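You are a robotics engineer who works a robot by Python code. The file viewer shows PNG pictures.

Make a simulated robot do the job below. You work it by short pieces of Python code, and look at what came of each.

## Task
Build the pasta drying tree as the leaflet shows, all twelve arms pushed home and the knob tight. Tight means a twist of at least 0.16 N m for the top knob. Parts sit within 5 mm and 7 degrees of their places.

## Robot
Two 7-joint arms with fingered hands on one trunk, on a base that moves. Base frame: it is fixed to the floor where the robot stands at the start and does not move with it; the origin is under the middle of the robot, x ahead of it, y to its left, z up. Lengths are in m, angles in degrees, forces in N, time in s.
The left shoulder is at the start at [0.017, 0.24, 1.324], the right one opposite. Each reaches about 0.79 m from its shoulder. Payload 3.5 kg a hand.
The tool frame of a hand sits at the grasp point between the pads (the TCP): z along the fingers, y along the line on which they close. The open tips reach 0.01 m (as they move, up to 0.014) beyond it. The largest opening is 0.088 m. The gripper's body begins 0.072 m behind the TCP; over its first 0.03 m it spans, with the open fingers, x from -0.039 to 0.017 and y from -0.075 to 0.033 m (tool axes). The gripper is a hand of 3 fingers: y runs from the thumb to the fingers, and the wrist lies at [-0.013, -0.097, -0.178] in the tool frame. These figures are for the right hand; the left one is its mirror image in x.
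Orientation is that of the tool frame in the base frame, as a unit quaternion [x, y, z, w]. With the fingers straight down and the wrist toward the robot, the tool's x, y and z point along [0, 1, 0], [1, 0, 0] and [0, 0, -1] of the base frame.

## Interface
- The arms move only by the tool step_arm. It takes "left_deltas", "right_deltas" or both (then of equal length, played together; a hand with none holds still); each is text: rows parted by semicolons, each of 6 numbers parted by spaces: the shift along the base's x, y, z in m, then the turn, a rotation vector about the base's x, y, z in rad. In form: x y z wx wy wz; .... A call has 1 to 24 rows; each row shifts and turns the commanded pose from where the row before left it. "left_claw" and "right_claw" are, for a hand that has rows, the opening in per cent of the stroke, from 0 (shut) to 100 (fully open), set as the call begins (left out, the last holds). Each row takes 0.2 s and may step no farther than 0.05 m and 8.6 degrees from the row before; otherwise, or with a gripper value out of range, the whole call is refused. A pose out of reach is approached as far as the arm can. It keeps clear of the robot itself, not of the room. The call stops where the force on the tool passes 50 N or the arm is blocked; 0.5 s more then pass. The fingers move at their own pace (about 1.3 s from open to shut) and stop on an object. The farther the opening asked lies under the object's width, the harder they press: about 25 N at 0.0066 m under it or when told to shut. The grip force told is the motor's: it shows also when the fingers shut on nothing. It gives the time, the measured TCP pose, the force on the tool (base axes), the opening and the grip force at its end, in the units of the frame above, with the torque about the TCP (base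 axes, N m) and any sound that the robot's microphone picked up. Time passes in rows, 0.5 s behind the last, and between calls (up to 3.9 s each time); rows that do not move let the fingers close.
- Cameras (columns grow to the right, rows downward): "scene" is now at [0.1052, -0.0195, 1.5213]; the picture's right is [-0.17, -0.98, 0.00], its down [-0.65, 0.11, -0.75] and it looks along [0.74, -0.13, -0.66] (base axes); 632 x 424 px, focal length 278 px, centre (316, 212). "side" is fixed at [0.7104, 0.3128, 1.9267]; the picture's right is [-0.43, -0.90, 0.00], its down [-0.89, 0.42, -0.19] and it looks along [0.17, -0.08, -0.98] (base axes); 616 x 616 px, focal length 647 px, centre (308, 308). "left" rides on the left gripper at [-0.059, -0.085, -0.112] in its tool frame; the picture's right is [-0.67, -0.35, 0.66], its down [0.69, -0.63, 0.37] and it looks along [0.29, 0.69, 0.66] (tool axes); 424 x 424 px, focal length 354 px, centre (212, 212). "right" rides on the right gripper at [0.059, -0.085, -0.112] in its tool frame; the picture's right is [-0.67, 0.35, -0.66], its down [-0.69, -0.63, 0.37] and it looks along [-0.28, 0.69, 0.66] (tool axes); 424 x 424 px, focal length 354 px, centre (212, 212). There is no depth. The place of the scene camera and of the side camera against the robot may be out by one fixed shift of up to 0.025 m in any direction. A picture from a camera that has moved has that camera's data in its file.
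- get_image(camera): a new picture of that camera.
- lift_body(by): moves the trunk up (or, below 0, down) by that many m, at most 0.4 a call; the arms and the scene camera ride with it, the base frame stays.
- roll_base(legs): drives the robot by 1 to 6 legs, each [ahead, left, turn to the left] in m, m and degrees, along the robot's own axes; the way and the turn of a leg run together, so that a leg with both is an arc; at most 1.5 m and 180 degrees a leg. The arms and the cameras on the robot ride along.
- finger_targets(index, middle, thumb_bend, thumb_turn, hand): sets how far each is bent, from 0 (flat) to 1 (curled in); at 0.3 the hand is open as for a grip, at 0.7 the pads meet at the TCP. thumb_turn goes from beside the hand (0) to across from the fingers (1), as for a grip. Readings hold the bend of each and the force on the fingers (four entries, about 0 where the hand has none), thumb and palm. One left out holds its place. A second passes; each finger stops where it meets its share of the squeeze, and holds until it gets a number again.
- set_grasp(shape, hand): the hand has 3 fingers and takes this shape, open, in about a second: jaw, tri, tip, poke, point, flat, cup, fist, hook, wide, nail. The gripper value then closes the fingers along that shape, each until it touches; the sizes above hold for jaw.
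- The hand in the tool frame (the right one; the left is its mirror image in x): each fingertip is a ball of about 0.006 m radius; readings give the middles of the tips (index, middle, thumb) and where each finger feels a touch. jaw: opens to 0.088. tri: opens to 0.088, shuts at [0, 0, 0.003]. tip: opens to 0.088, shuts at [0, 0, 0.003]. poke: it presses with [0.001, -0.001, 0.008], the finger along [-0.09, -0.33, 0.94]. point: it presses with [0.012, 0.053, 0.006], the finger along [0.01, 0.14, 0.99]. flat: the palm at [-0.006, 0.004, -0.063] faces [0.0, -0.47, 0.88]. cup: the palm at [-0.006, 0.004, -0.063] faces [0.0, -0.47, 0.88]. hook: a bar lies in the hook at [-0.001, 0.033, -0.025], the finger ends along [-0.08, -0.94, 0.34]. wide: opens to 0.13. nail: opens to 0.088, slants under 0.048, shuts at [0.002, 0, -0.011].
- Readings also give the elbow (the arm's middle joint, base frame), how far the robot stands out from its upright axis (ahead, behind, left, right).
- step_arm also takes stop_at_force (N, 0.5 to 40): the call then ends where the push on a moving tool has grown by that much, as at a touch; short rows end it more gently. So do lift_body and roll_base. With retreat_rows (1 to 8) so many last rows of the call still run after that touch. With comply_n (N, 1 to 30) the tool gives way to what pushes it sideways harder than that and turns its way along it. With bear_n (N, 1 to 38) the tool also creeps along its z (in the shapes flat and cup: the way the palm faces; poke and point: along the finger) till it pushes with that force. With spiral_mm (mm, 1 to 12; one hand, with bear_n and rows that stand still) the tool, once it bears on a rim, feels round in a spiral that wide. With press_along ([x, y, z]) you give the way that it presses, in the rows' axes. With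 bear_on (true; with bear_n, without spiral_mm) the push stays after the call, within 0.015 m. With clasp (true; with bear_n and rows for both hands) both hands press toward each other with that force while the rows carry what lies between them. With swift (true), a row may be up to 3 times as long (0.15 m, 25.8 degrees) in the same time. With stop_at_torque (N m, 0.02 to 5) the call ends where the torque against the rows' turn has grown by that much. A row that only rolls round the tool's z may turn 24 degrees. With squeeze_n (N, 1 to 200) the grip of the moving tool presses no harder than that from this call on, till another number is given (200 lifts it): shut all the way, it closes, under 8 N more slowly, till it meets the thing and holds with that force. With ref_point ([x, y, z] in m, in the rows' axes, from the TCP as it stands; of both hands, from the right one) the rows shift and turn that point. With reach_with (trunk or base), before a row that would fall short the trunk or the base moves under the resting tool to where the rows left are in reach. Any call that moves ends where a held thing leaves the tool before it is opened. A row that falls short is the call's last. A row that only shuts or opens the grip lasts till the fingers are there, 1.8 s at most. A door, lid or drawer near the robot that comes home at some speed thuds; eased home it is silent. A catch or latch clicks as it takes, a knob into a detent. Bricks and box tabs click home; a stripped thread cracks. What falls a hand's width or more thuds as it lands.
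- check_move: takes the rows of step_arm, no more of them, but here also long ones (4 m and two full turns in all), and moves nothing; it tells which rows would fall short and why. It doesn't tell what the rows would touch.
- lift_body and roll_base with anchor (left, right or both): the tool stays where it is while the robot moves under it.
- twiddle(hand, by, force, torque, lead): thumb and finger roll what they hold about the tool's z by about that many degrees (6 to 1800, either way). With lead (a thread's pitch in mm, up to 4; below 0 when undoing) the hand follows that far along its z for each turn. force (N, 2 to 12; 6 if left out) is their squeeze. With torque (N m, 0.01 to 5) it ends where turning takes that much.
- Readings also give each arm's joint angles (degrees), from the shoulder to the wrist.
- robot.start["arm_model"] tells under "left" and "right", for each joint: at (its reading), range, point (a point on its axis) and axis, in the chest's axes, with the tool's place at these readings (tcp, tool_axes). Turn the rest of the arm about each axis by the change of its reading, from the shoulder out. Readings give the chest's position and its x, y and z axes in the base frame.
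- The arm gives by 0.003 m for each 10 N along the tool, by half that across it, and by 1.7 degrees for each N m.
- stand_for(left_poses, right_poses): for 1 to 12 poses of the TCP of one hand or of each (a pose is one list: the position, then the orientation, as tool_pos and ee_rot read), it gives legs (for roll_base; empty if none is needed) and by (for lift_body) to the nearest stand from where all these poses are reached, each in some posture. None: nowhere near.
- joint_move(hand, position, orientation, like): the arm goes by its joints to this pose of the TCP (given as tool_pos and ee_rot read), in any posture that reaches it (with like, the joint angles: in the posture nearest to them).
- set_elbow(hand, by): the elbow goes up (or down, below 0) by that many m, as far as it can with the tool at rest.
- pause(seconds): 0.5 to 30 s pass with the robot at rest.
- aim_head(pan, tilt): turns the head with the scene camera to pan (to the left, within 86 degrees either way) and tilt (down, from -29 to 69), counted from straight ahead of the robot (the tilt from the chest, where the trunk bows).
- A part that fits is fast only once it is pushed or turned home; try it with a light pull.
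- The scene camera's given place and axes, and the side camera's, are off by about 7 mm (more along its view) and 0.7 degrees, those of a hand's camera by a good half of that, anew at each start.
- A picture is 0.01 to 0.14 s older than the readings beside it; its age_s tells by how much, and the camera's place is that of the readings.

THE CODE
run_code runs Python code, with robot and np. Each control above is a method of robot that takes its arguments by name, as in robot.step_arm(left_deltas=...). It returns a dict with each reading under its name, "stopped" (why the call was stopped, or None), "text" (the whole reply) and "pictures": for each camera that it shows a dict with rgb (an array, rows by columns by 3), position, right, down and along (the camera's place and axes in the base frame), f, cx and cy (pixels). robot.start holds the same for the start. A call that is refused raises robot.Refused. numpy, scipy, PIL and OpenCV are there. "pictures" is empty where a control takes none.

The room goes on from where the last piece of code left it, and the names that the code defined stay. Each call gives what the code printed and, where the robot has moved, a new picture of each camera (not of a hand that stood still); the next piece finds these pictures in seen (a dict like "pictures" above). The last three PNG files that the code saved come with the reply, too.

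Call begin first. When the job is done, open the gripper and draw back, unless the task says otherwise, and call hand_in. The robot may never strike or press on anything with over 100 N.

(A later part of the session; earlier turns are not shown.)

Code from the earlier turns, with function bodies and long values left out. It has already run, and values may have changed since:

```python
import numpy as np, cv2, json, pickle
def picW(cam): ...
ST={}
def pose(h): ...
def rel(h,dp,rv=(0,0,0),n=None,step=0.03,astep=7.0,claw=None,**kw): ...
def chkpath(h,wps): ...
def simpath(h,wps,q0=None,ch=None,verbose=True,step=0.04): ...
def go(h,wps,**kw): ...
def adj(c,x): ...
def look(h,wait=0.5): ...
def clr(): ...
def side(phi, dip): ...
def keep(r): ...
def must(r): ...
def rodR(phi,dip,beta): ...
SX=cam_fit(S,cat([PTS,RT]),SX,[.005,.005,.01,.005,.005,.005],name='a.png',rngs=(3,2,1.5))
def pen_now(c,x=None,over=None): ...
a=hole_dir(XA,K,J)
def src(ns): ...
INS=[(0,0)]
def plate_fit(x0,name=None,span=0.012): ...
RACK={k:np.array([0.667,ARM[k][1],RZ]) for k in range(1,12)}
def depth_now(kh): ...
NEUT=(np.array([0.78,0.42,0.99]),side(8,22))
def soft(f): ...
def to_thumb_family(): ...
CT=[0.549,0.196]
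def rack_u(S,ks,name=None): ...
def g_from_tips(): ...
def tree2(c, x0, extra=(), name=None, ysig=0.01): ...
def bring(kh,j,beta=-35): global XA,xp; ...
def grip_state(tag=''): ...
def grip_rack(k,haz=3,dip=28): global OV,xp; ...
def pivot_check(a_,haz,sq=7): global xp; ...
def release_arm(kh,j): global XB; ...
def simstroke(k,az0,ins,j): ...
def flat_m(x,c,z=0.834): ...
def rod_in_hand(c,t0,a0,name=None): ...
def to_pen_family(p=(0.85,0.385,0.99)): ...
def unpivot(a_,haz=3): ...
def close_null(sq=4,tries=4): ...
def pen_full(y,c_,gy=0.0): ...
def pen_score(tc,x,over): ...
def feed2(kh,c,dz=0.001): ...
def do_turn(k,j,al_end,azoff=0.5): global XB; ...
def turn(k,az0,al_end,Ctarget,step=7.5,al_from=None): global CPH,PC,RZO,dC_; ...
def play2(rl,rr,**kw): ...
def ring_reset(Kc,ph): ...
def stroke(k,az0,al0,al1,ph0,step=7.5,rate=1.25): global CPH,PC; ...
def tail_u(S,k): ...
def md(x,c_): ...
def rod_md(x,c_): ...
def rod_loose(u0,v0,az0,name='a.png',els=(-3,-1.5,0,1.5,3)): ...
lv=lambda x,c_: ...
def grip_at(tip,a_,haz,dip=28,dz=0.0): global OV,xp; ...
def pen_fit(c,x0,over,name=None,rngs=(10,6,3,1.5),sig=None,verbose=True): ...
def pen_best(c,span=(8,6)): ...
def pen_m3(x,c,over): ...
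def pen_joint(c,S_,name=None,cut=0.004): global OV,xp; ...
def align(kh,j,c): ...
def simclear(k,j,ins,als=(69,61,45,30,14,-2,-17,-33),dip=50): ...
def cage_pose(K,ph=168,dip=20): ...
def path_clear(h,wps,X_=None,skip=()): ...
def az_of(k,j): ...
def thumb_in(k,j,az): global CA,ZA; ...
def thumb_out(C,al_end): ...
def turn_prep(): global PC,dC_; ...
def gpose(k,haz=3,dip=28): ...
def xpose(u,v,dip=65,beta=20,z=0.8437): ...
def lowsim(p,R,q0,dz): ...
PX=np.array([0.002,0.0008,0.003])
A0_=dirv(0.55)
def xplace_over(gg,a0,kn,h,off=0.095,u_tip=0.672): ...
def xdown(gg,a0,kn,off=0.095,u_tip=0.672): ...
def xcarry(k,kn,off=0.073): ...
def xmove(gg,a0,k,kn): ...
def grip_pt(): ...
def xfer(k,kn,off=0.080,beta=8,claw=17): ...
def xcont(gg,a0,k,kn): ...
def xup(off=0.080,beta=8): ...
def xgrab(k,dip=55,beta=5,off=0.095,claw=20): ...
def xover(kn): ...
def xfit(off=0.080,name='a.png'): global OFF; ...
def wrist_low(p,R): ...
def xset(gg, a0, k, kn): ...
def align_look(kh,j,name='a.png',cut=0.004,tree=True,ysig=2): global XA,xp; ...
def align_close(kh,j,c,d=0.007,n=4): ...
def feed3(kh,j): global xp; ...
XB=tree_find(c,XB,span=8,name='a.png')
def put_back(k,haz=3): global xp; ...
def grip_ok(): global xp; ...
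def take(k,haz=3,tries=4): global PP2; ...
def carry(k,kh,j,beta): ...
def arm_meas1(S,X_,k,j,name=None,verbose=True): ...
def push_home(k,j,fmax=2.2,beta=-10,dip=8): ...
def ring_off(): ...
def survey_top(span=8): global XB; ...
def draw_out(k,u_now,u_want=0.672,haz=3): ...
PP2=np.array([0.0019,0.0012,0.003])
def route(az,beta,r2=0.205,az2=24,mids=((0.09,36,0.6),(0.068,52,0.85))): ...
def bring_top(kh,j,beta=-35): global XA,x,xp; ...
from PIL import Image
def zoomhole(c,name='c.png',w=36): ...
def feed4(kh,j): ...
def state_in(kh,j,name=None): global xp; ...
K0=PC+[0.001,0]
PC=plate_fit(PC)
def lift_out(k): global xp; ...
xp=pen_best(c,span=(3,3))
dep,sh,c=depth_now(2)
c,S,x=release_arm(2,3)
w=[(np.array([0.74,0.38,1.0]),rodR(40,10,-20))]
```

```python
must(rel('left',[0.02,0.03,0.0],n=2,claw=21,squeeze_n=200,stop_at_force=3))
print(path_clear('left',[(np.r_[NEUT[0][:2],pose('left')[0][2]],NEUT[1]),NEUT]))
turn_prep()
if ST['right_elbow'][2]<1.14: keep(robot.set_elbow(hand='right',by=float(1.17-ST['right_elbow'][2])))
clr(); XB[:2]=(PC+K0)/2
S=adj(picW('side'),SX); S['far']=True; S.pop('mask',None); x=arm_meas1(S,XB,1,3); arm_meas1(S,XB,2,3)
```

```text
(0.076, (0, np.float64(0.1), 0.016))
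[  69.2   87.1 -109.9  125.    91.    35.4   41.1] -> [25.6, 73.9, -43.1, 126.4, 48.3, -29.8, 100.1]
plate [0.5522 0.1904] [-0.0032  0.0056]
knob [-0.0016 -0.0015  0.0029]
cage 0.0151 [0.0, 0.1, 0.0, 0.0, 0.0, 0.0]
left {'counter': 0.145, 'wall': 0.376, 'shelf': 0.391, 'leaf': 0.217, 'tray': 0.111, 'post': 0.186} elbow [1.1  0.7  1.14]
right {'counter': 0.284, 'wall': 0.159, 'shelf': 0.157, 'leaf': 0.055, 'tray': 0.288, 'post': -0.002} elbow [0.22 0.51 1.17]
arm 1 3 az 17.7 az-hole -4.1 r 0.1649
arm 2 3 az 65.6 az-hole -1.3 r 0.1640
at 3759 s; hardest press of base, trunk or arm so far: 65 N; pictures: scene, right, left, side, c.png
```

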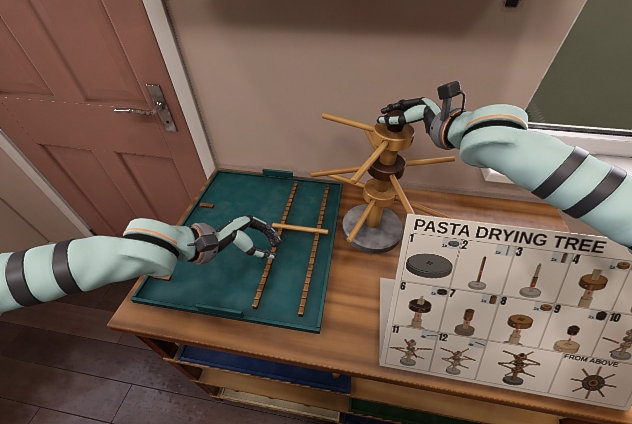

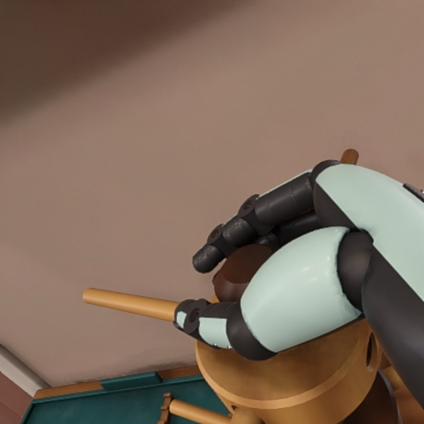

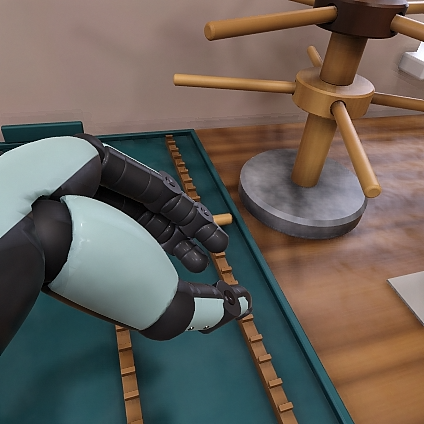

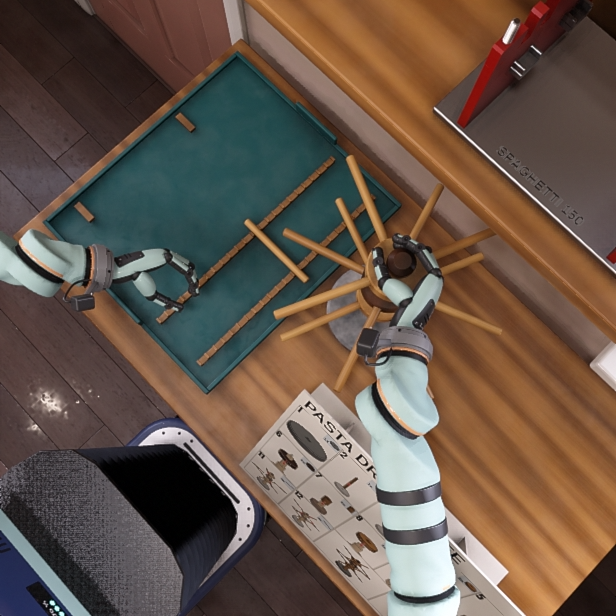

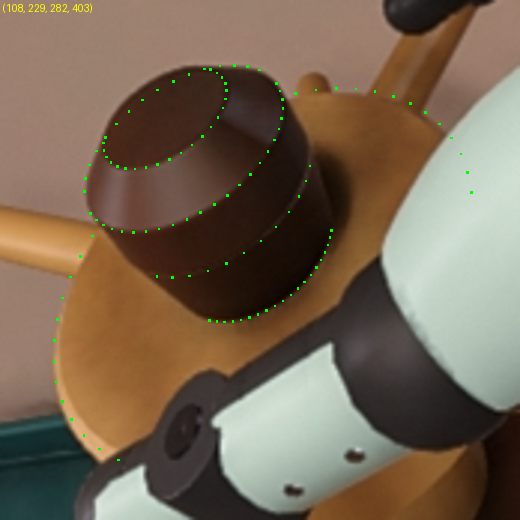

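```python
az=17.7; thumb_in(1,3,az)
stroke(1,az,az-3,az-7,165,rate=0)
C,Kc=stroke(1,az,az-12,-29,160,rate=1.0); clr()
```

```text
entry clearance (0.067, (2, np.float64(1.0), 0.016)) (0.022, (2, np.float64(1.0), 0.012))
[0.0, 0.1, 0.0, 0.1, 0.1, 0.0] [62.0, 47.8, -55.1, 94.8, 61.9, -69.1, 127.2]
15 ph 165 L [-0.2  0.3  0.1] 0.3 R [-0.  -0.2 -0. ] [0.  0.  0.1 0. ] plate [0.5523 0.1903]
11 ph 165 L [ 0.8  4.  -0.1] 4.4 R [ 0.2 -1.3  0.5] [1.2 0.1 0.  0. ] plate [0.553  0.1894]
6 ph 160 L [0.8 4.6 0. ] 4.8 R [ 0.9 -2.4  2. ] [3.  0.5 0.1 0.1] plate [0.5544 0.1862]
-1 ph 153 L [-0.9  4.8 -0.3] 4.8 R [ 1.5 -4.9  1.5] [2.6 1.9 0.  0.1] plate [0.5527 0.1823]
-8 ph 146 L [-2.3  5.3 -0.1] 5.7 R [-0.3 -6.3  4.4] [5.5 2.7 0.1 0. ] plate [0.547  0.1829]
-15 ph 139 L [-0.8  5.9 -0.8] 6.4 R [-1.6 -5.8  5.7] [6.1 2.1 0.  0. ] plate [0.5453 0.1785]
-22 ph 132 L [-0.   7.4 -0.4] 6.9 R [-1.2 -5.2  4.4] [4.  1.1 0.1 0. ] plate [0.5457 0.1906]
-29 ph 125 L [0.4 6.4 0. ] 5.2 R [-1.2 -5.8  1.4] [0.5 3.5 0.  0. ] plate [0.5436 0.1917]
left {'counter': 0.175, 'wall': 0.075, 'shelf': 0.184, 'leaf': 0.235, 'tray': 0.141, 'post': 0.064} elbow [0.86 0.49 1.17]
right {'counter': 0.182, 'wall': 0.172, 'shelf': 0.162, 'leaf': 0.036, 'tray': 0.282, 'post': -0.004} elbow [0.35 0.53 1.06]
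at 3790 s; hardest press of base, trunk or arm so far: 65 N; pictures: scene, right, left, side
```

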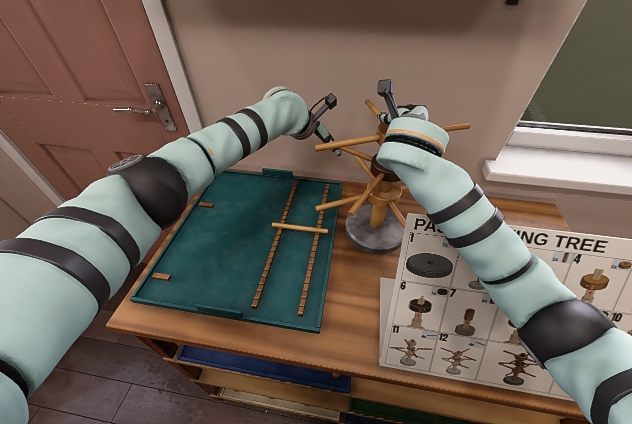

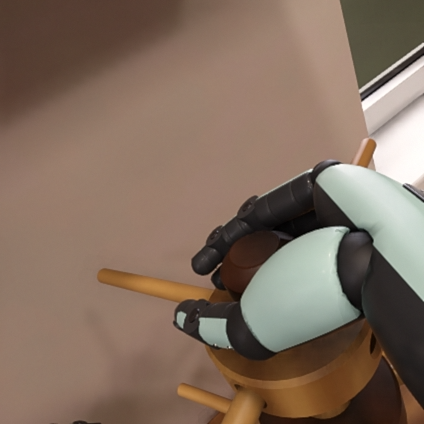

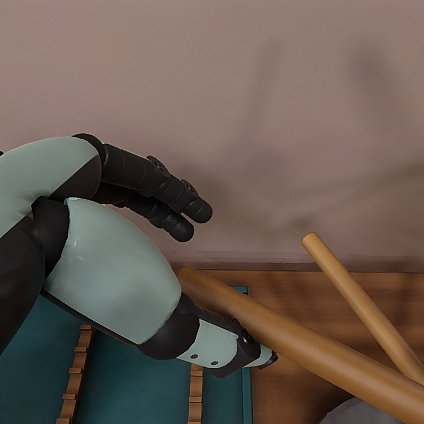

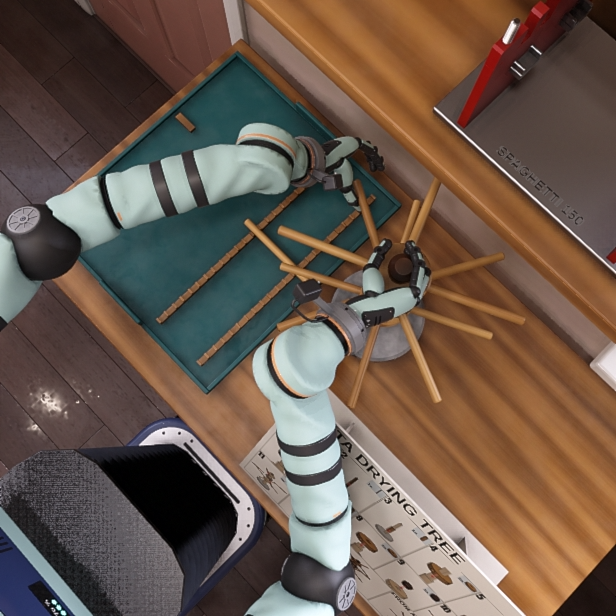

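```python
XB[5]-=41.5; XB[:2]=PC
thumb_out(C,-29)
PC=plate_fit(PC); ring_reset(PC+[0.001,0],165); K0=PC+[0.001,0]
if ST['right_elbow'][2]<1.14: keep(robot.set_elbow(hand='right',by=float(1.17-ST['right_elbow'][2])))
w=[(np.array([0.80,0.22,1.07]),side(18,48)),(np.array([0.80,0.30,1.05]),side(15,45))]; m=path_clear('left',w); print(m,pose('left')[0]); assert m[0]>0.02
soft(lambda: go('left',w,stop_at_force=3))
PC=plate_fit(PC); XB[:2]=K0; dC_=np.clip(CT-PC,-0.01,0.01); print(PC,dC_)
S=adj(picW('side'),SX); S['far']=True; S.pop('mask',None)
for k_,j_ in ((1,3),(2,3),(2,2),(2,1),(0,3)): arm_meas1(S,XB,k_,j_)
x=arm_meas1(S,XB,1,0,'b.png'); clr()
```

```text
ring 165 [0.  0.1 0.1 0.1] [-0.2  0.7  0.5] 0.0151
(0.075, (0, np.float64(0.5), 0.012)) [0.7607 0.1416 1.0561]
[0.5438 0.1915] [0.0052 0.0045]
arm 1 3 az -25.0 az-hole -5.4 r 0.1652
arm 2 3 az 24.6 az-hole -0.8 r 0.1654
arm 2 2 az -64.6 az-hole -0.0 r 0.1612
arm 2 1 az -152.2 az-hole 2.4 r 0.1651
arm 0 3 az 27.0 az-hole 1.6 r 0.1652
arm 1 0 az 66.4 az-hole -4.0 r 0.1648
left {'counter': 0.217, 'wall': 0.276, 'shelf': 0.277, 'leaf': 0.26, 'tray': 0.183, 'post': 0.212} elbow [1.09 0.65 1.18]
right {'counter': 0.291, 'wall': 0.164, 'shelf': 0.162, 'leaf': 0.054, 'tray': 0.287, 'post': -0.003} elbow [0.21 0.52 1.17]
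at 3811 s; hardest press of base, trunk or arm so far: 65 N; pictures: scene, right, left, side, b.png
```

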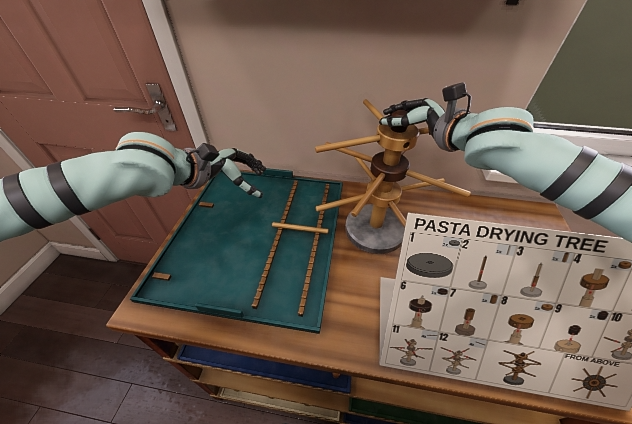

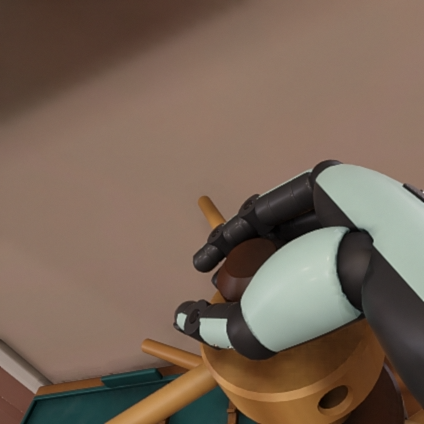

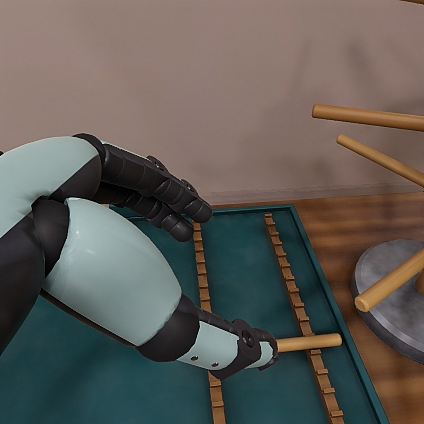

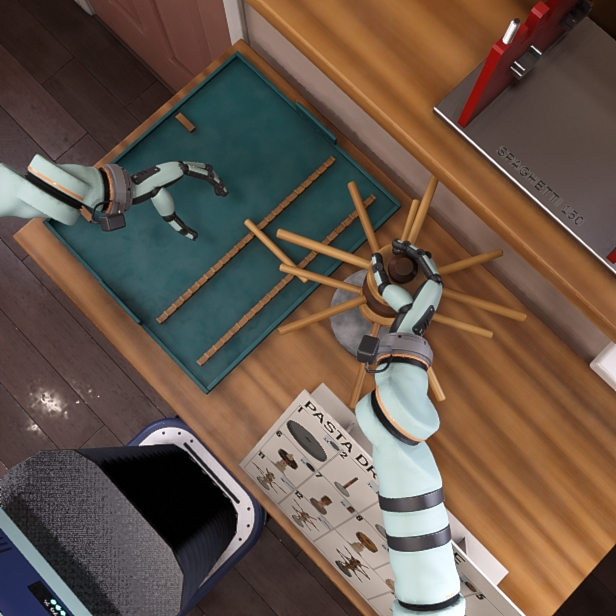

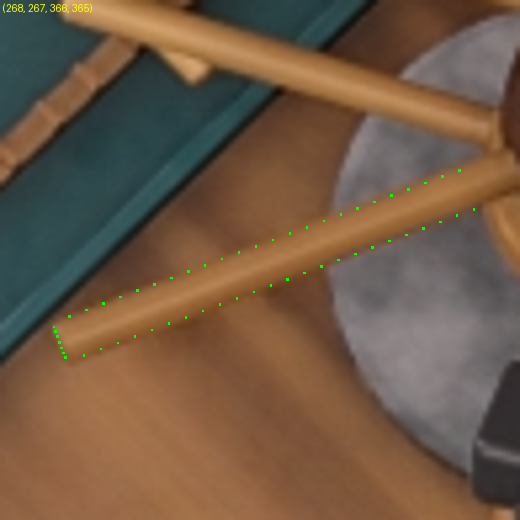

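```python
az=66.4; thumb_in(1,0,az)
stroke(1,az,az-3,az-8,165,rate=0)
C,Kc=stroke(1,az,az-13,7,160,rate=0.98); clr()
```

```text
entry clearance (0.025, (2, np.float64(0.8), 0.022)) (0.021, (2, np.float64(1.0), 0.012))
[0.0, 0.0, 0.1, 0.0, 0.1, 0.0] [63.3, 34.4, -57.5, 107.0, 63.9, -102.3, 169.2]
63 ph 165 L [-0.2 -0.1  0.1] 0.4 R [ 0.1 -0.1  0.1] [0.  0.1 0.  0. ] plate [0.5436 0.1916]
58 ph 165 L [0.4 4.3 1.8] 5.3 R [-0.1 -0.8 -0.3] [0.4 0.7 0.  0. ] plate [0.5439 0.1921]
53 ph 160 L [1.5 5.3 3.4] 6.4 R [ 0.6 -1.4  0.6] [0.1 1.4 1.1 0. ] plate [0.5464 0.1942]
47 ph 154 L [1.  4.8 2.6] 6.0 R [ 1.  -1.4 -1.1] [0.1 1.5 1.4 0. ] plate [0.5499 0.1948]
40 ph 147 L [-0.2  4.9  2.8] 5.5 R [ 2.4 -1.7 -0.4] [0.  2.1 3.2 0. ] plate [0.5545 0.192 ]
34 ph 141 L [-1.6  6.   0.3] 6.0 R [ 0.9 -4.9  1.5] [0.4 4.7 3.  0. ] plate [0.5547 0.1892]
27 ph 134 L [-1.7  6.4  0.5] 6.7 R [ 0.1 -4.3  1.6] [3.5 2.4 4.2 0. ] plate [0.5513 0.1909]
20 ph 128 L [0.3 5.4 1. ] 5.4 R [ 0.3 -2.6 -0.2] [1.8 2.6 2.5 0.1] plate [0.553 0.192]
14 ph 121 L [-1.2  4.8  0.4] 5.1 R [-0.3 -4.5  0.2] [1.3 2.5 0.2 0. ] plate [0.5507 0.1906]
7 ph 115 L [-1.6  4.3 -0.5] 4.4 R [-0.8 -2.6 -1.4] [1.7 1.8 0.9 0. ] plate [0.5504 0.1936]
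left {'counter': 0.176, 'wall': 0.166, 'shelf': 0.207, 'leaf': 0.193, 'tray': 0.142, 'post': 0.081} elbow [0.96 0.53 1.13]
right {'counter': 0.179, 'wall': 0.183, 'shelf': 0.159, 'leaf': 0.038, 'tray': 0.262, 'post': -0.004} elbow [0.38 0.53 1.06]
at 3841 s; hardest press of base, trunk or arm so far: 65 N; pictures: scene, right, left, side
```

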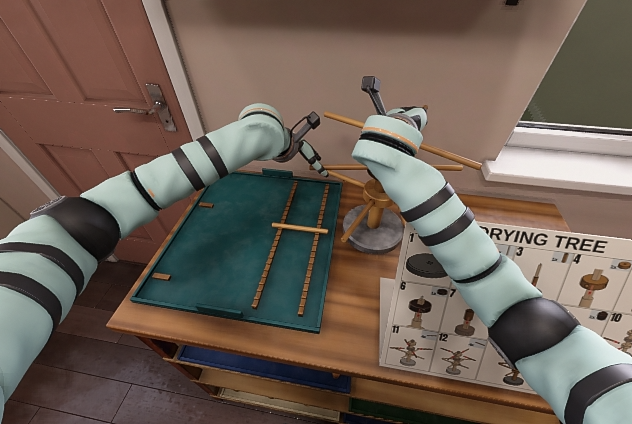

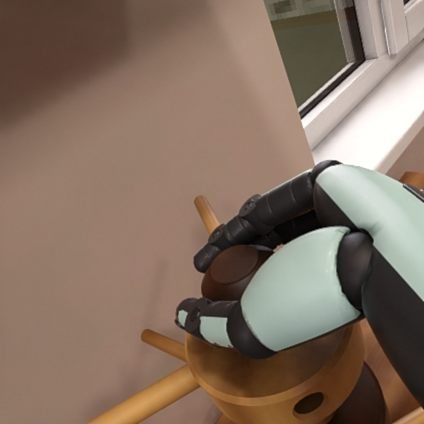

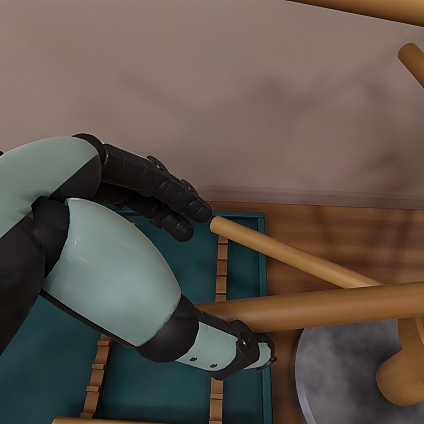

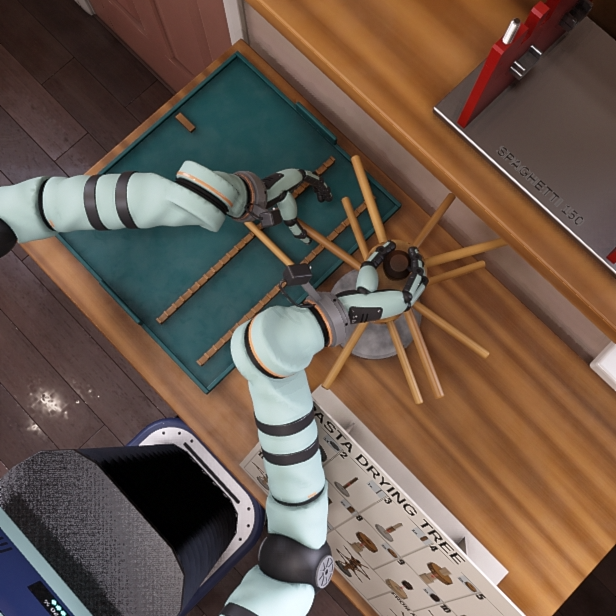

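```python
XB[5]-=54; XB[:2]=PC
thumb_out(C,7)
ring_off()
c,S=survey_top(); print(XB); print(rack_u(S,[6]),tail_u(S,6)); clr()
```

```text
STOPPED: stopped in row 4 (right hand): the held thing left the tool; the commanded pose is now the measured one
ring off (0.038, (0, np.float64(0.25), 0.016))
(0.071, (0, np.float64(0.17), 0.016))
fit [   0.551     0.1923   -0.0014    0.0009    0.0009 -656.327 ] sd [0.0006 0.0005 0.0003 0.0027 0.0021 0.3702] n 134 med|r| 0.20 inl 0.92
arm 0 0 az 65.2 az-hole 1.5 r 0.1688
arm 0 1 az 154.8 az-hole 1.1 r 0.1658
arm 0 2 az -114.6 az-hole 1.7 r 0.1648
arm 0 3 az -24.4 az-hole 1.9 r 0.1653
arm 1 3 az -77.6 az-hole -6.3 r 0.1642
arm 1 0 az 11.9 az-hole -6.8 r 0.1661
arm 1 1 az 105.0 az-hole -3.7 r 0.1649
arm 1 2 az -167.8 az-hole -6.4 r 0.1701
arm 2 1 az 154.9 az-hole 1.2 r 0.1619
arm 2 2 az -115.6 az-hole 0.7 r 0.1587
arm 2 3 az -25.3 az-hole 1.0 r 0.1653
[   0.551     0.1923   -0.0014    0.0009    0.0009 -656.327 ]
{6: array([0.6654, 0.2369])} [0.6636 0.2371]
left {'counter': 0.26, 'wall': 0.308, 'shelf': 0.271, 'leaf': 0.241, 'tray': 0.226, 'post': 0.189} elbow [1.09 0.7  1.13]
right {'counter': 0.211, 'wall': 0.208, 'shelf': 0.131, 'leaf': 0.082, 'tray': 0.376, 'post': 0.068} elbow [0.23 0.54 1.09]
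at 3863 s; hardest press of base, trunk or arm so far: 65 N; pictures: scene, right, left, side, a.png
```

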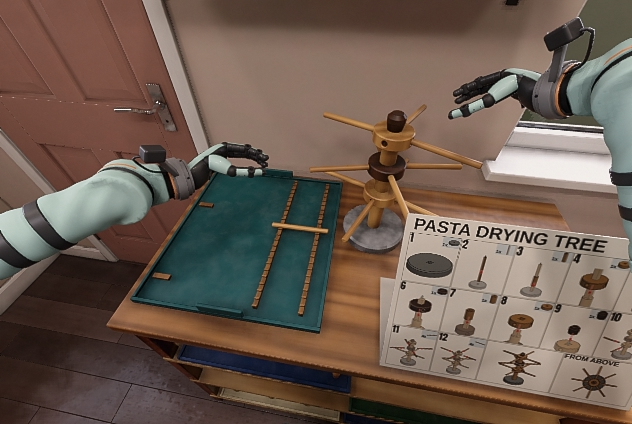

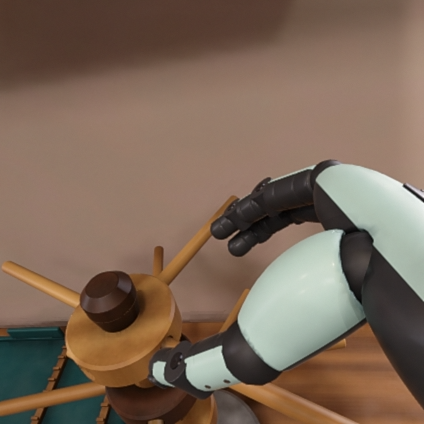

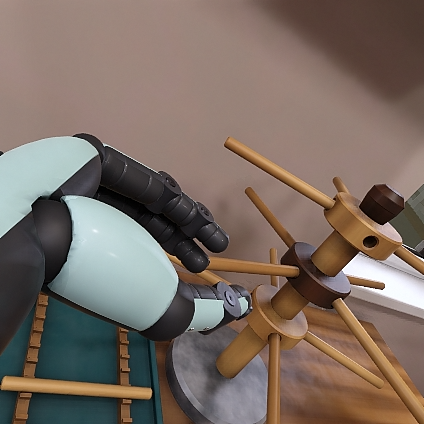

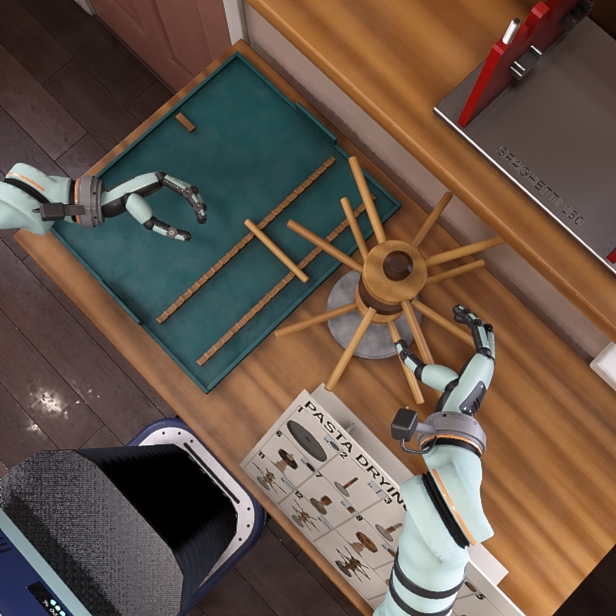

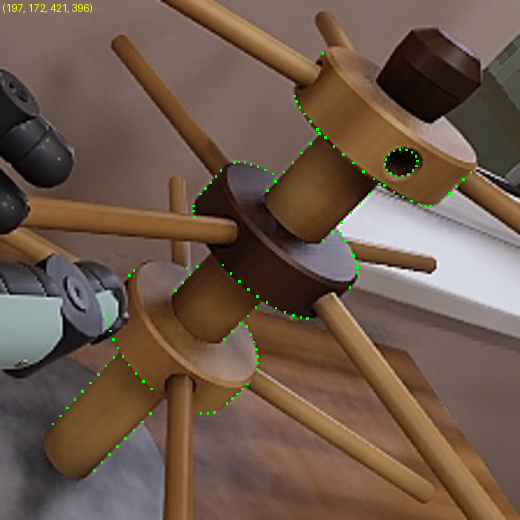

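```python
XB[3:5]=0
to_pen_family((0.85,0.30,0.99))
if ST['left_elbow'][2]<1.1: keep(robot.set_elbow(hand='left',by=0.05))
o,o2=draw_out(6,0.6654)
RACK[6][0]=o[0]; assert 0.669<o[0]<0.676; clr()
ok=take(6); print(ok,PP2)
```

```text
[ 21.9  57.6 -19.   89.8 122.1 -43.   26.4] -> [ 32.  70. -42.  90. 147. -29.   6.] 9.223748732347746e-06 0.016767855763201493
already
cam dv -0.0004
pinch open 0.0041 f [2.4 1.5 3.2] g [0.0004 0.0007] tips [[-5.1, 8.6], [8.8, 9.5], [-0.2, -9.9]]
drawn open 0.0041 f [2.3 1.6 3. ] g [0.0004 0.0007] tips [[-5.1, 8.6], [8.8, 9.5], [-0.2, -9.9]]
[0.6708 0.237 ] [0.6692 0.2379]
left {'counter': 0.03, 'wall': 0.21, 'shelf': 0.416, 'leaf': 0.362, 'tray': -0.004, 'post': 0.25} elbow [0.99 0.62 1.04]
right {'counter': 0.211, 'wall': 0.208, 'shelf': 0.131, 'leaf': 0.082, 'tray': 0.375, 'post': 0.067} elbow [0.23 0.54 1.09]
cam dv 0.0009
close F(tool) [-0.7 -0.2 -0.6] z 0.8475 open 0.003 f [2.3 1.6 3.8] g [0.0008 0.0013] tips [[-5.6, 8.1], [10.0, 9.3], [-0.3, -9.0]]
   shift [ 0.001  -0.0001  0.    ]
close F(tool) [-1.3  0.1 -0.9] z 0.8465 open 0.006 f [3.  1.2 3.6] g [0.0006 0.0002] tips [[-4.5, 8.5], [9.1, 9.0], [0.2, -10.5]]
pivot open 0.0054 f [1.5 2.  2.6] g [0.0011 0.0005] tips [[-5.1, 7.0], [8.5, 9.5], [-0.1, -9.4]]
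7N open 0.0054 f [1.9 3.9 3.9] g [0.0017 0.0002] tips [[-5.0, 6.0], [8.5, 9.5], [0.2, -9.6]]
wait open 0.0055 f [1.5 5.2 5.7] g [0.0021 0.0005] tips [[-4.4, 4.8], [8.8, 8.7], [0.7, -8.4]]
pen: g [0.0008 0.    ] ang [-7.57 -0.9 ] open 0.0055 [1.5, 5.2, 0.1, 0.0, 5.7, 0.0]
gx 0.0008 ang [-7.6 -0.9] ratio 0.29 open 0.0055 BAD
regrip with [0.0015 0.0012 0.003 ]
[0.6697 0.2351 0.8387] [0.8051 0.24   0.8735] 2.082457367893685
[0.6699 0.2358 0.8382] [0.8053 0.2384 0.8731]
down open 0.0055 f [3.1 5.4 6.2] g [0.0019 0.001 ] tips [[-5.2, 5.1], [8.9, 9.6], [0.7, -8.4]]
STOPPED: stopped in row 3 (left hand): the force on the tool changed by as much as was asked; the commanded pose now li
[0.6686 0.2372] [0.667  0.2373]
cam dv -0.0001
close F(tool) [-0.7  1.  -0. ] z 0.8474 open 0.0051 f [3.2 0.6 2.4] g [ 0.0013 -0.0005] tips [[-4.5, 7.3], [10.8, 7.5], [-0.4, -10.8]]
   shift [0.0005 0.0006 0.    ]
close F(tool) [ 0.1 -1.5  0.1] z 0.8460 open 0.0043 f [1.9 1.6 4.7] g [-0.0001  0.0002] tips [[-4.8, 8.5], [9.1, 8.0], [-0.6, -10.1]]
   shift [ 0.0002 -0.0009  0.    ]
close F(tool) [-1.2  1.9 -0.5] z 0.8481 open 0.0061 f [4.3 1.1 2.4] g [-0.0003 -0.001 ] tips [[-5.9, 7.5], [8.4, 8.2], [0.5, -12.3]]
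   shift [0.0008 0.0011 0.    ]
close F(tool) [ 0.1 -0.4 -0.1] z 0.8461 open 0.0041 f [3.7 1.3 4.8] g [-0.0007  0.0004] tips [[-4.7, 9.1], [9.2, 7.4], [0.3, -10.2]]
pivot open 0.0021 f [1.4 2.7 3.3] g [ 0.0001 -0.0001] tips [[-5.2, 7.2], [8.9, 7.6], [0.3, -10.2]]
7N open 0.0048 f [2.5 3.7 4.4] g [0.0003 0.0001] tips [[-4.7, 8.0], [9.7, 7.7], [0.3, -10.2]]
wait open 0.0048 f [2.6 3.7 4.4] g [0.0003 0.0001] tips [[-4.7, 8.0], [9.7, 7.7], [0.3, -10.2]]
pen: g [0.0001 0.    ] ang [-7.87 -2.34] open 0.0048 [2.6, 3.7, 0.0, 0.0, 4.4, 0.0]
gx 0.0001 ang [-7.9 -2.3] ratio 0.70 open 0.0048 OK
gx 0.0002 ang [-8.  -2.3] ratio 0.53 open 0.0042 BAD
regrip with [0.001  0.0012 0.003 ]
[0.668  0.2378 0.84  ] [0.8026 0.2383 0.873 ] 0.208368822668397
[0.6691 0.2355 0.8385] [0.8034 0.2383 0.8725]
down open 0.0035 f [4.5 4.4 4.8] g [0.0019 0.0004] tips [[-4.9, 6.3], [10.1, 8.9], [1.0, -9.8]]
STOPPED: stopped in row 3 (left hand): the force on the tool changed by as much as was asked; the commanded pose now li
[0.6647 0.2368] [0.6631 0.237 ]
cam dv -0.0004
close F(tool) [-0.3 -0.8 -1.4] z 0.8468 open 0.003 f [2.7 2.3 6.3] g [0.0001 0.0016] tips [[-4.6, 10.2], [9.6, 9.6], [-0.9, -8.9]]
pivot open 0.0033 f [2.4 2.8 4.5] g [-0.0004  0.0015] tips [[-4.6, 10.2], [9.0, 9.2], [-0.9, -8.9]]
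7N open 0.0019 f [3.2 2.6 5. ] g [-0.0004  0.0014] tips [[-5.5, 8.9], [8.3, 9.3], [0.6, -8.9]]
wait open 0.0019 f [3.4 2.6 5. ] g [-0.0004  0.0014] tips [[-5.5, 8.9], [8.3, 9.3], [0.6, -8.9]]
pen: g [-0.0027  0.    ] ang [-13.29  -0.7 ] open 0.0019 [3.4, 2.6, 0.0, 0.0, 5.0, 0.0]
gx -0.0027 ang [-14.   -1.5] ratio 1.31 open 0.0019 BAD
regrip with [0.0014 0.0012 0.003 ]
[0.6609 0.2361 0.8571] [0.7991 0.2394 0.8765] 1.3636780893883615
[0.6612 0.2372 0.856 ] [0.7994 0.2394 0.8759]
STOPPED: stopped in row 7 (left hand): the force on the tool changed by as much as was asked; the commanded pose now li
down open 0.0041 f [4.3 3.7 5.9] g [-0.0005  0.0018] tips [[-5.8, 9.4], [10.1, 8.0], [0.0, -8.6]]
STOPPED: stopped in row 2 (left hand): the force on the tool changed by as much as was asked; the commanded pose now li
[0.6614 0.237 ] [0.6601 0.2379]
cam dv 0.0000
close F(tool) [-0.3  1.8 -3.5] z 0.8496 open 0.0064 f [1.7 5.3 3. ] g [ 0.0014 -0.0001] tips [[-4.9, 6.6], [10.2, 8.2], [-0.4, -10.1]]
   shift [0.0012 0.0011 0.    ]
close F(tool) [-1.1  0.6 -3.1] z 0.8489 open 0.0049 f [3.3 2.8 5.7] g [ 0.0007 -0.001 ] tips [[-4.9, 5.6], [8.7, 7.1], [-0.6, -10.5]]
   shift [0.0011 0.0004 0.    ]
close F(tool) [-3.4  2.7 -3.4] z 0.8475 open 0.0044 f [5.9 0.7 5.4] g [-0.0003 -0.0025] tips [[-6.1, 5.0], [7.8, 6.4], [-2.0, -12.7]]
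   shift [0.0011 0.0015 0.    ]
close F(tool) [-1.5 -2.8 -6.1] z 0.8461 open 0.003 f [ 2.7  1.2 10.3] g [-0.0006 -0.0013] tips [[-4.8, 6.8], [8.7, 5.8], [-1.8, -10.9]]
pivot open 0.0018 f [2.2 2.7 3.9] g [-0.0006 -0.0005] tips [[-4.8, 6.8], [8.7, 5.8], [-0.2, -10.0]]
7N open 0.0009 f [3.4 3.4 5. ] g [-0.0006 -0.0002] tips [[-5.2, 6.5], [8.7, 5.8], [-2.3, -8.8]]
wait open 0.002 f [4.6 5.  6.7] g [ 0.0003 -0.    ] tips [[-5.2, 6.5], [9.2, 7.1], [-2.3, -8.8]]
pen: g [0.0001 0.    ] ang [-7.93 -2.84] open 0.002 [4.6, 5.0, 0.0, 0.1, 6.7, 0.0]
gx 0.0001 ang [-7.9 -2.8] ratio 0.92 open 0.002 OK
gx 0.0000 ang [-7.9 -2.8] ratio 0.94 open 0.002 OK
True [0.0014 0.0012 0.003 ]
at 4022 s; hardest press of base, trunk or arm so far: 65 N; pictures: scene, left, side
```

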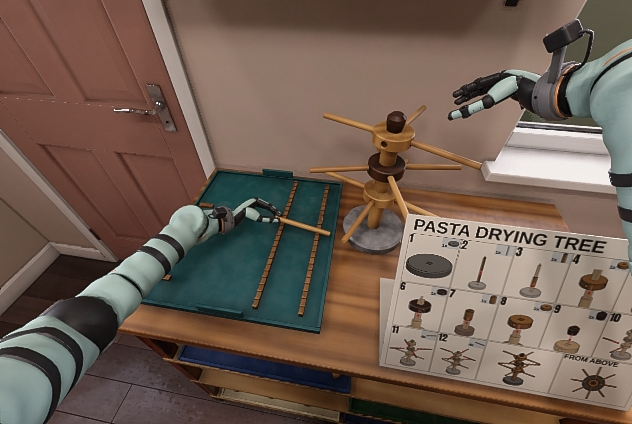

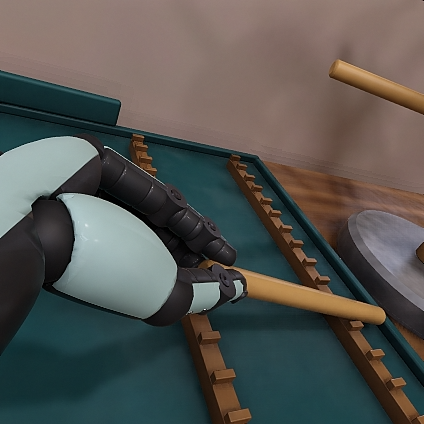

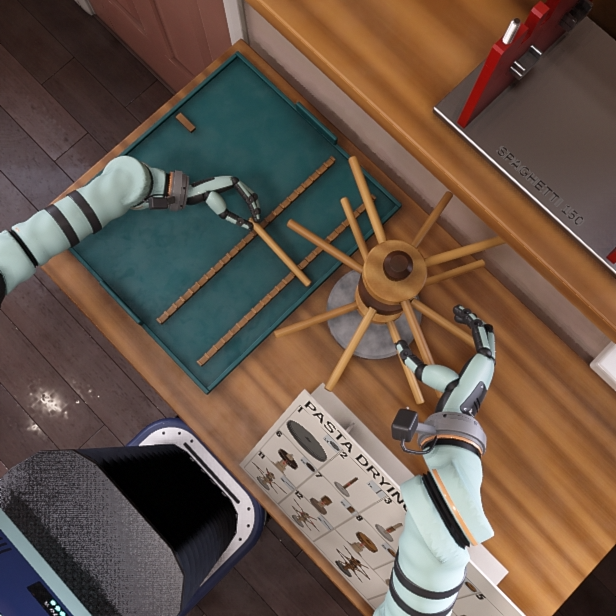

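```python
must(rel('left',A0_*0.015,n=8,stop_at_force=2.5)); grip_state('drawn')
put_back(6); print(RACK)
```

```text
drawn open 0.002 f [4.8 5.  6.7] g [ 0.0003 -0.    ] tips [[-5.2, 6.5], [9.2, 7.1], [-2.3, -8.8]]
[0.6744 0.2355 0.8406] [0.8137 0.2365 0.8717] 0.399572187727635
[0.6736 0.2375 0.8405] [0.8128 0.2395 0.8717]
down open 0.0019 f [4.7 4.7 6.9] g [ 0.0015 -0.0003] tips [[-5.1, 5.0], [9.4, 8.0], [-1.0, -9.3]]
STOPPED: stopped in row 3 (left hand): the force on the tool changed by as much as was asked; the commanded pose now li
[0.6721 0.2375] [0.6719 0.238 ]
{6: array([0.6721, 0.2371, 0.8437])}
at 4033 s; hardest press of base, trunk or arm so far: 65 N; pictures: scene, left, side
```

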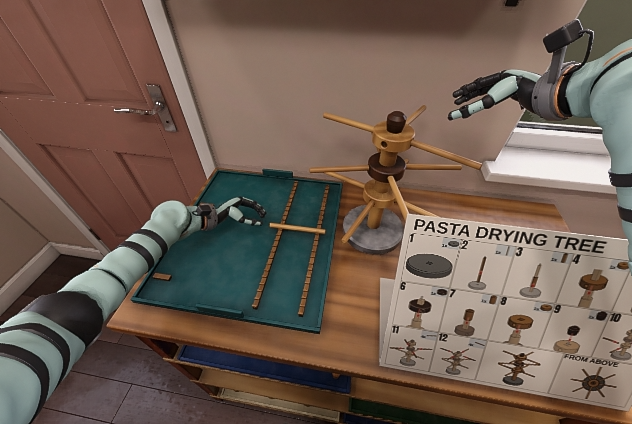

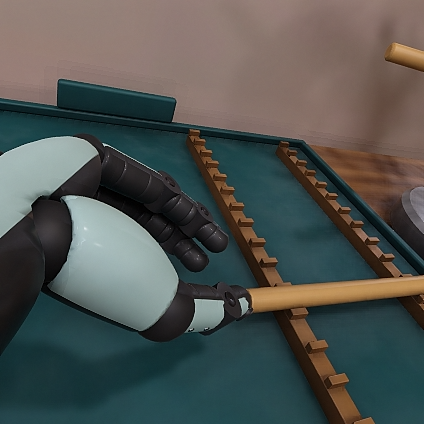

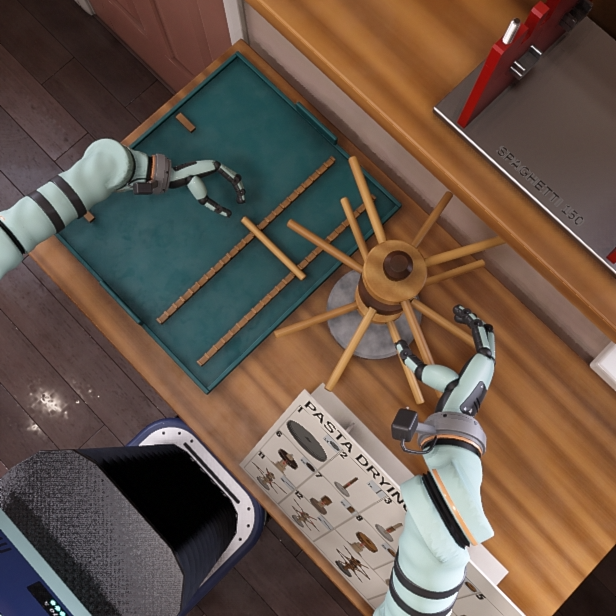

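```python
def take2(k,haz=3,tries=3):
    global PP2,xp
    for i in range(tries):
        a_=grip_rack(k,haz); pivot_check(a_,haz)
        if grip_ok():
            keep(robot.pause(seconds=2))
            if grip_ok(): return True
        f=ST['left_finger forces']; err=xp[0]+0.001
        if abs(err)<0.0015: err=0.002*np.sign(1.4-f[0]/max(f[1],0.1))
        PP2=PP2-[float(np.clip(0.25*err,-0.0008,0.0008)),0,0]; print('regrip with',PP2)
        t,_,_=pen_now(look('left')); must(rel('left',A0_*float(np.clip(0.6745-t[0],0,0.012)),n=4,stop_at_force=2.5))
        put_back(k)
    return False
PP2=np.array([0.0015,0.0012,0.003])
ok=take2(6); print(ok,PP2)
```

```text
cam dv 0.0002
close F(tool) [-1.4  0.4 -1.3] z 0.8478 open 0.0025 f [4.1 2.  4.9] g [0.0001 0.0008] tips [[-4.3, 9.2], [9.2, 8.7], [-0.9, -9.3]]
pivot open 0.0024 f [2.9 2.3 4.9] g [0.0003 0.0008] tips [[-4.3, 9.2], [10.4, 7.7], [-0.9, -9.3]]
7N open 0.004 f [4.3 3.4 6.9] g [0.0005 0.0002] tips [[-4.5, 7.5], [8.6, 8.2], [-0.9, -9.3]]
wait open 0.004 f [4.3 3.4 6.8] g [0.0005 0.0002] tips [[-4.5, 7.5], [8.6, 8.2], [-0.9, -9.3]]
pen: g [-0.0021  0.    ] ang [-12.85   1.27] open 0.004 [4.3, 3.4, 0.0, 0.0, 6.8, 0.0]
gx -0.0022 ang [-14.4  -0.5] ratio 1.26 open 0.004 BAD
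regrip with [0.001  0.0012 0.003 ]
[0.6741 0.2321 0.8561] [0.8106 0.2391 0.8763] 2.9498113475802112
[0.6751 0.238  0.8536] [0.8114 0.2384 0.8763]
down open 0.0022 f [6.  3.8 7.2] g [0.     0.0011] tips [[-6.0, 7.9], [9.5, 8.5], [-1.2, -8.9]]
STOPPED: stopped in row 3 (left hand): the force on the tool changed by as much as was asked; the commanded pose now li
[0.6739 0.2381] [0.6723 0.237 ]
cam dv -0.0012
close F(tool) [-0.4  0.5 -0.3] z 0.8467 open 0.0046 f [3.2 0.8 3.1] g [ 0.0011 -0.0016] tips [[-4.7, 6.3], [10.3, 6.9], [-0.1, -12.2]]
pivot open 0.0047 f [2.2 2.1 3.4] g [ 0.0015 -0.0013] tips [[-4.7, 5.5], [10.3, 6.9], [-0.6, -11.1]]
7N open 0.0038 f [4.4 3.8 6. ] g [ 0.0005 -0.0012] tips [[-5.3, 4.9], [8.7, 6.6], [-1.0, -10.5]]
wait open 0.0038 f [4.4 3.8 6. ] g [ 0.0005 -0.0012] tips [[-5.3, 4.9], [8.7, 6.6], [-1.0, -10.5]]
pen: g [0.0011 0.    ] ang [-8.78 -2.03] open 0.0038 [4.4, 3.8, 0.0, 0.0, 6.0, 0.0]
gx 0.0011 ang [-8.8 -2. ] ratio 1.16 open 0.0038 BAD
regrip with [0.0005 0.0012 0.003 ]
[0.6739 0.2367 0.8398] [0.8097 0.2391 0.8726] 1.0180122690598452
[0.6744 0.2364 0.8396] [0.8101 0.2387 0.8727]
STOPPED: stopped in row 8 (left hand): the force on the tool changed by as much as was asked; the commanded pose now li
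down open 0.0035 f [4.1 5.3 5.9] g [ 0.0014 -0.0006] tips [[-5.8, 4.2], [9.1, 8.0], [-1.9, -9.5]]
STOPPED: stopped in row 2 (left hand): the force on the tool changed by as much as was asked; the commanded pose now li
[0.6843 0.2375] [0.6714 0.233 ]
Traceback (most recent call last):
  File "code471", line 15, in <module>
    ok=take2(6); print(ok,PP2)
  File "code471", line 12, in take2
    put_back(k)
    ~~~~~~~~^^^
  File "code411", line 13, in put_back
    assert abs(o[1]-NV[k])<0.003 and abs(o2[1]-NV[k])<0.003 and abs(o[0]-o2[0]-0.0014)<0.002
           ^^^^^^^^^^^^^^^^^^^^^^^^^^^^^^^^^^^^^^^^^^^^^^^^^^^^^^^^^^^^^^^^^^^^^^^^^^^^^^^^^
AssertionError
at 4090 s; hardest press of base, trunk or arm so far: 65 N; pictures: scene, side
```

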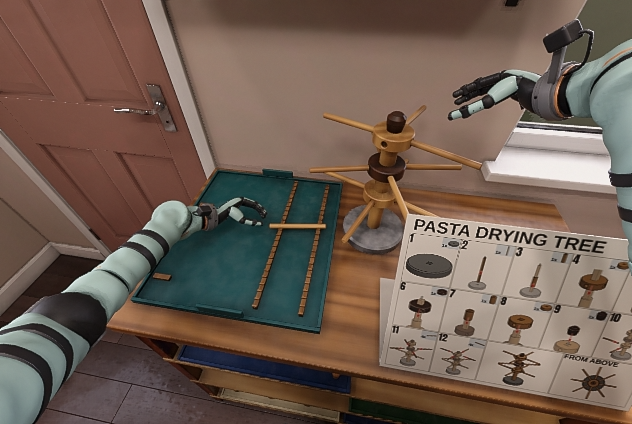

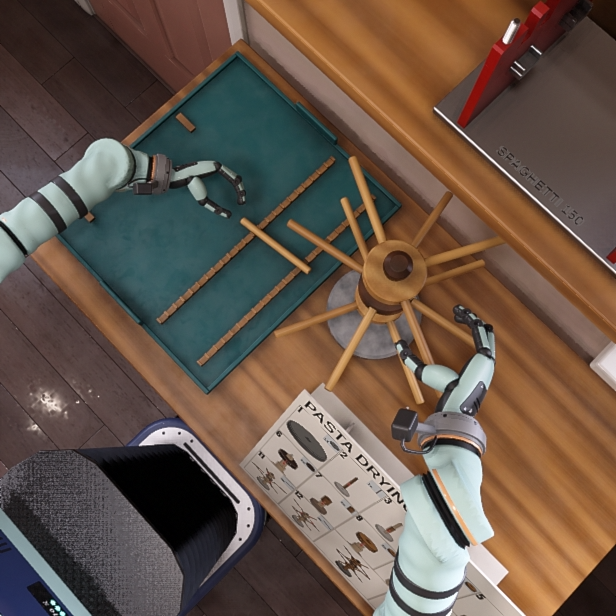

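```python
c=look('left'); S=adj(picW('side'),SX); S['far']=True; S.pop('mask',None)
im=Image.fromarray(c['rgb']).crop((200,180,424,404)).resize((672,672),Image.BICUBIC)
im2=Image.fromarray(S['rgb']).crop((225,195,337,307)).resize((672,672),Image.BICUBIC)
o=Image.new('RGB',(1344,672)); o.paste(im,(0,0)); o.paste(im2,(672,0)); o.save('c.png')
src(['rod_body_m','xfit','grip_pt']); print(PX, pose('left'))
```

```text
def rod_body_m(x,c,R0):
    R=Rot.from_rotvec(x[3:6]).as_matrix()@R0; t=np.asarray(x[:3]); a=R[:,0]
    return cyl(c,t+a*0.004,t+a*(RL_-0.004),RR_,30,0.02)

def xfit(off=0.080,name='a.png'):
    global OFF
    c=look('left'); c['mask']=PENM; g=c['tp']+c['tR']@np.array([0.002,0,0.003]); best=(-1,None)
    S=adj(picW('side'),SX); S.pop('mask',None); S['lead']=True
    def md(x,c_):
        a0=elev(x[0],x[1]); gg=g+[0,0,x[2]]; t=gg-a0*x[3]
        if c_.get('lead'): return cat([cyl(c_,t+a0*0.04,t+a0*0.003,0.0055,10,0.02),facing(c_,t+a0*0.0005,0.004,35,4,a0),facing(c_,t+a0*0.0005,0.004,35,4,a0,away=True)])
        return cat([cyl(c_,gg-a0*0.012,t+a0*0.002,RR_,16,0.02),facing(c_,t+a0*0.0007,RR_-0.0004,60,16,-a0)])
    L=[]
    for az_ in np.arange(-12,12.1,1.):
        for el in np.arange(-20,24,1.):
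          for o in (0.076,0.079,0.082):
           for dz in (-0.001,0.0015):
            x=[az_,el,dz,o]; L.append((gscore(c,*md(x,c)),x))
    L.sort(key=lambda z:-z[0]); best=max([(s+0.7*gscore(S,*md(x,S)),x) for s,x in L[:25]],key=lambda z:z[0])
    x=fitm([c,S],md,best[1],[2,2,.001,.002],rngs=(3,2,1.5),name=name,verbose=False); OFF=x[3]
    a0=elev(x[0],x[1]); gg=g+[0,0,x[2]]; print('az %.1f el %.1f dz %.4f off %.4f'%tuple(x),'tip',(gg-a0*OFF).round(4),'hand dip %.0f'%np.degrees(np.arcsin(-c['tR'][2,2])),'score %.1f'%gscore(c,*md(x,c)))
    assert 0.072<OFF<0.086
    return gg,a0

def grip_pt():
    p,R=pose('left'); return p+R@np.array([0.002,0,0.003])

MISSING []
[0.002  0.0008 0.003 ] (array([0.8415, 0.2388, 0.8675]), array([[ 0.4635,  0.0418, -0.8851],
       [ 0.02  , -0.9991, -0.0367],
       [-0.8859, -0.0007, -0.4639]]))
at 4091 s; hardest press of base, trunk or arm so far: 65 N; pictures: scene, side, c.png
```

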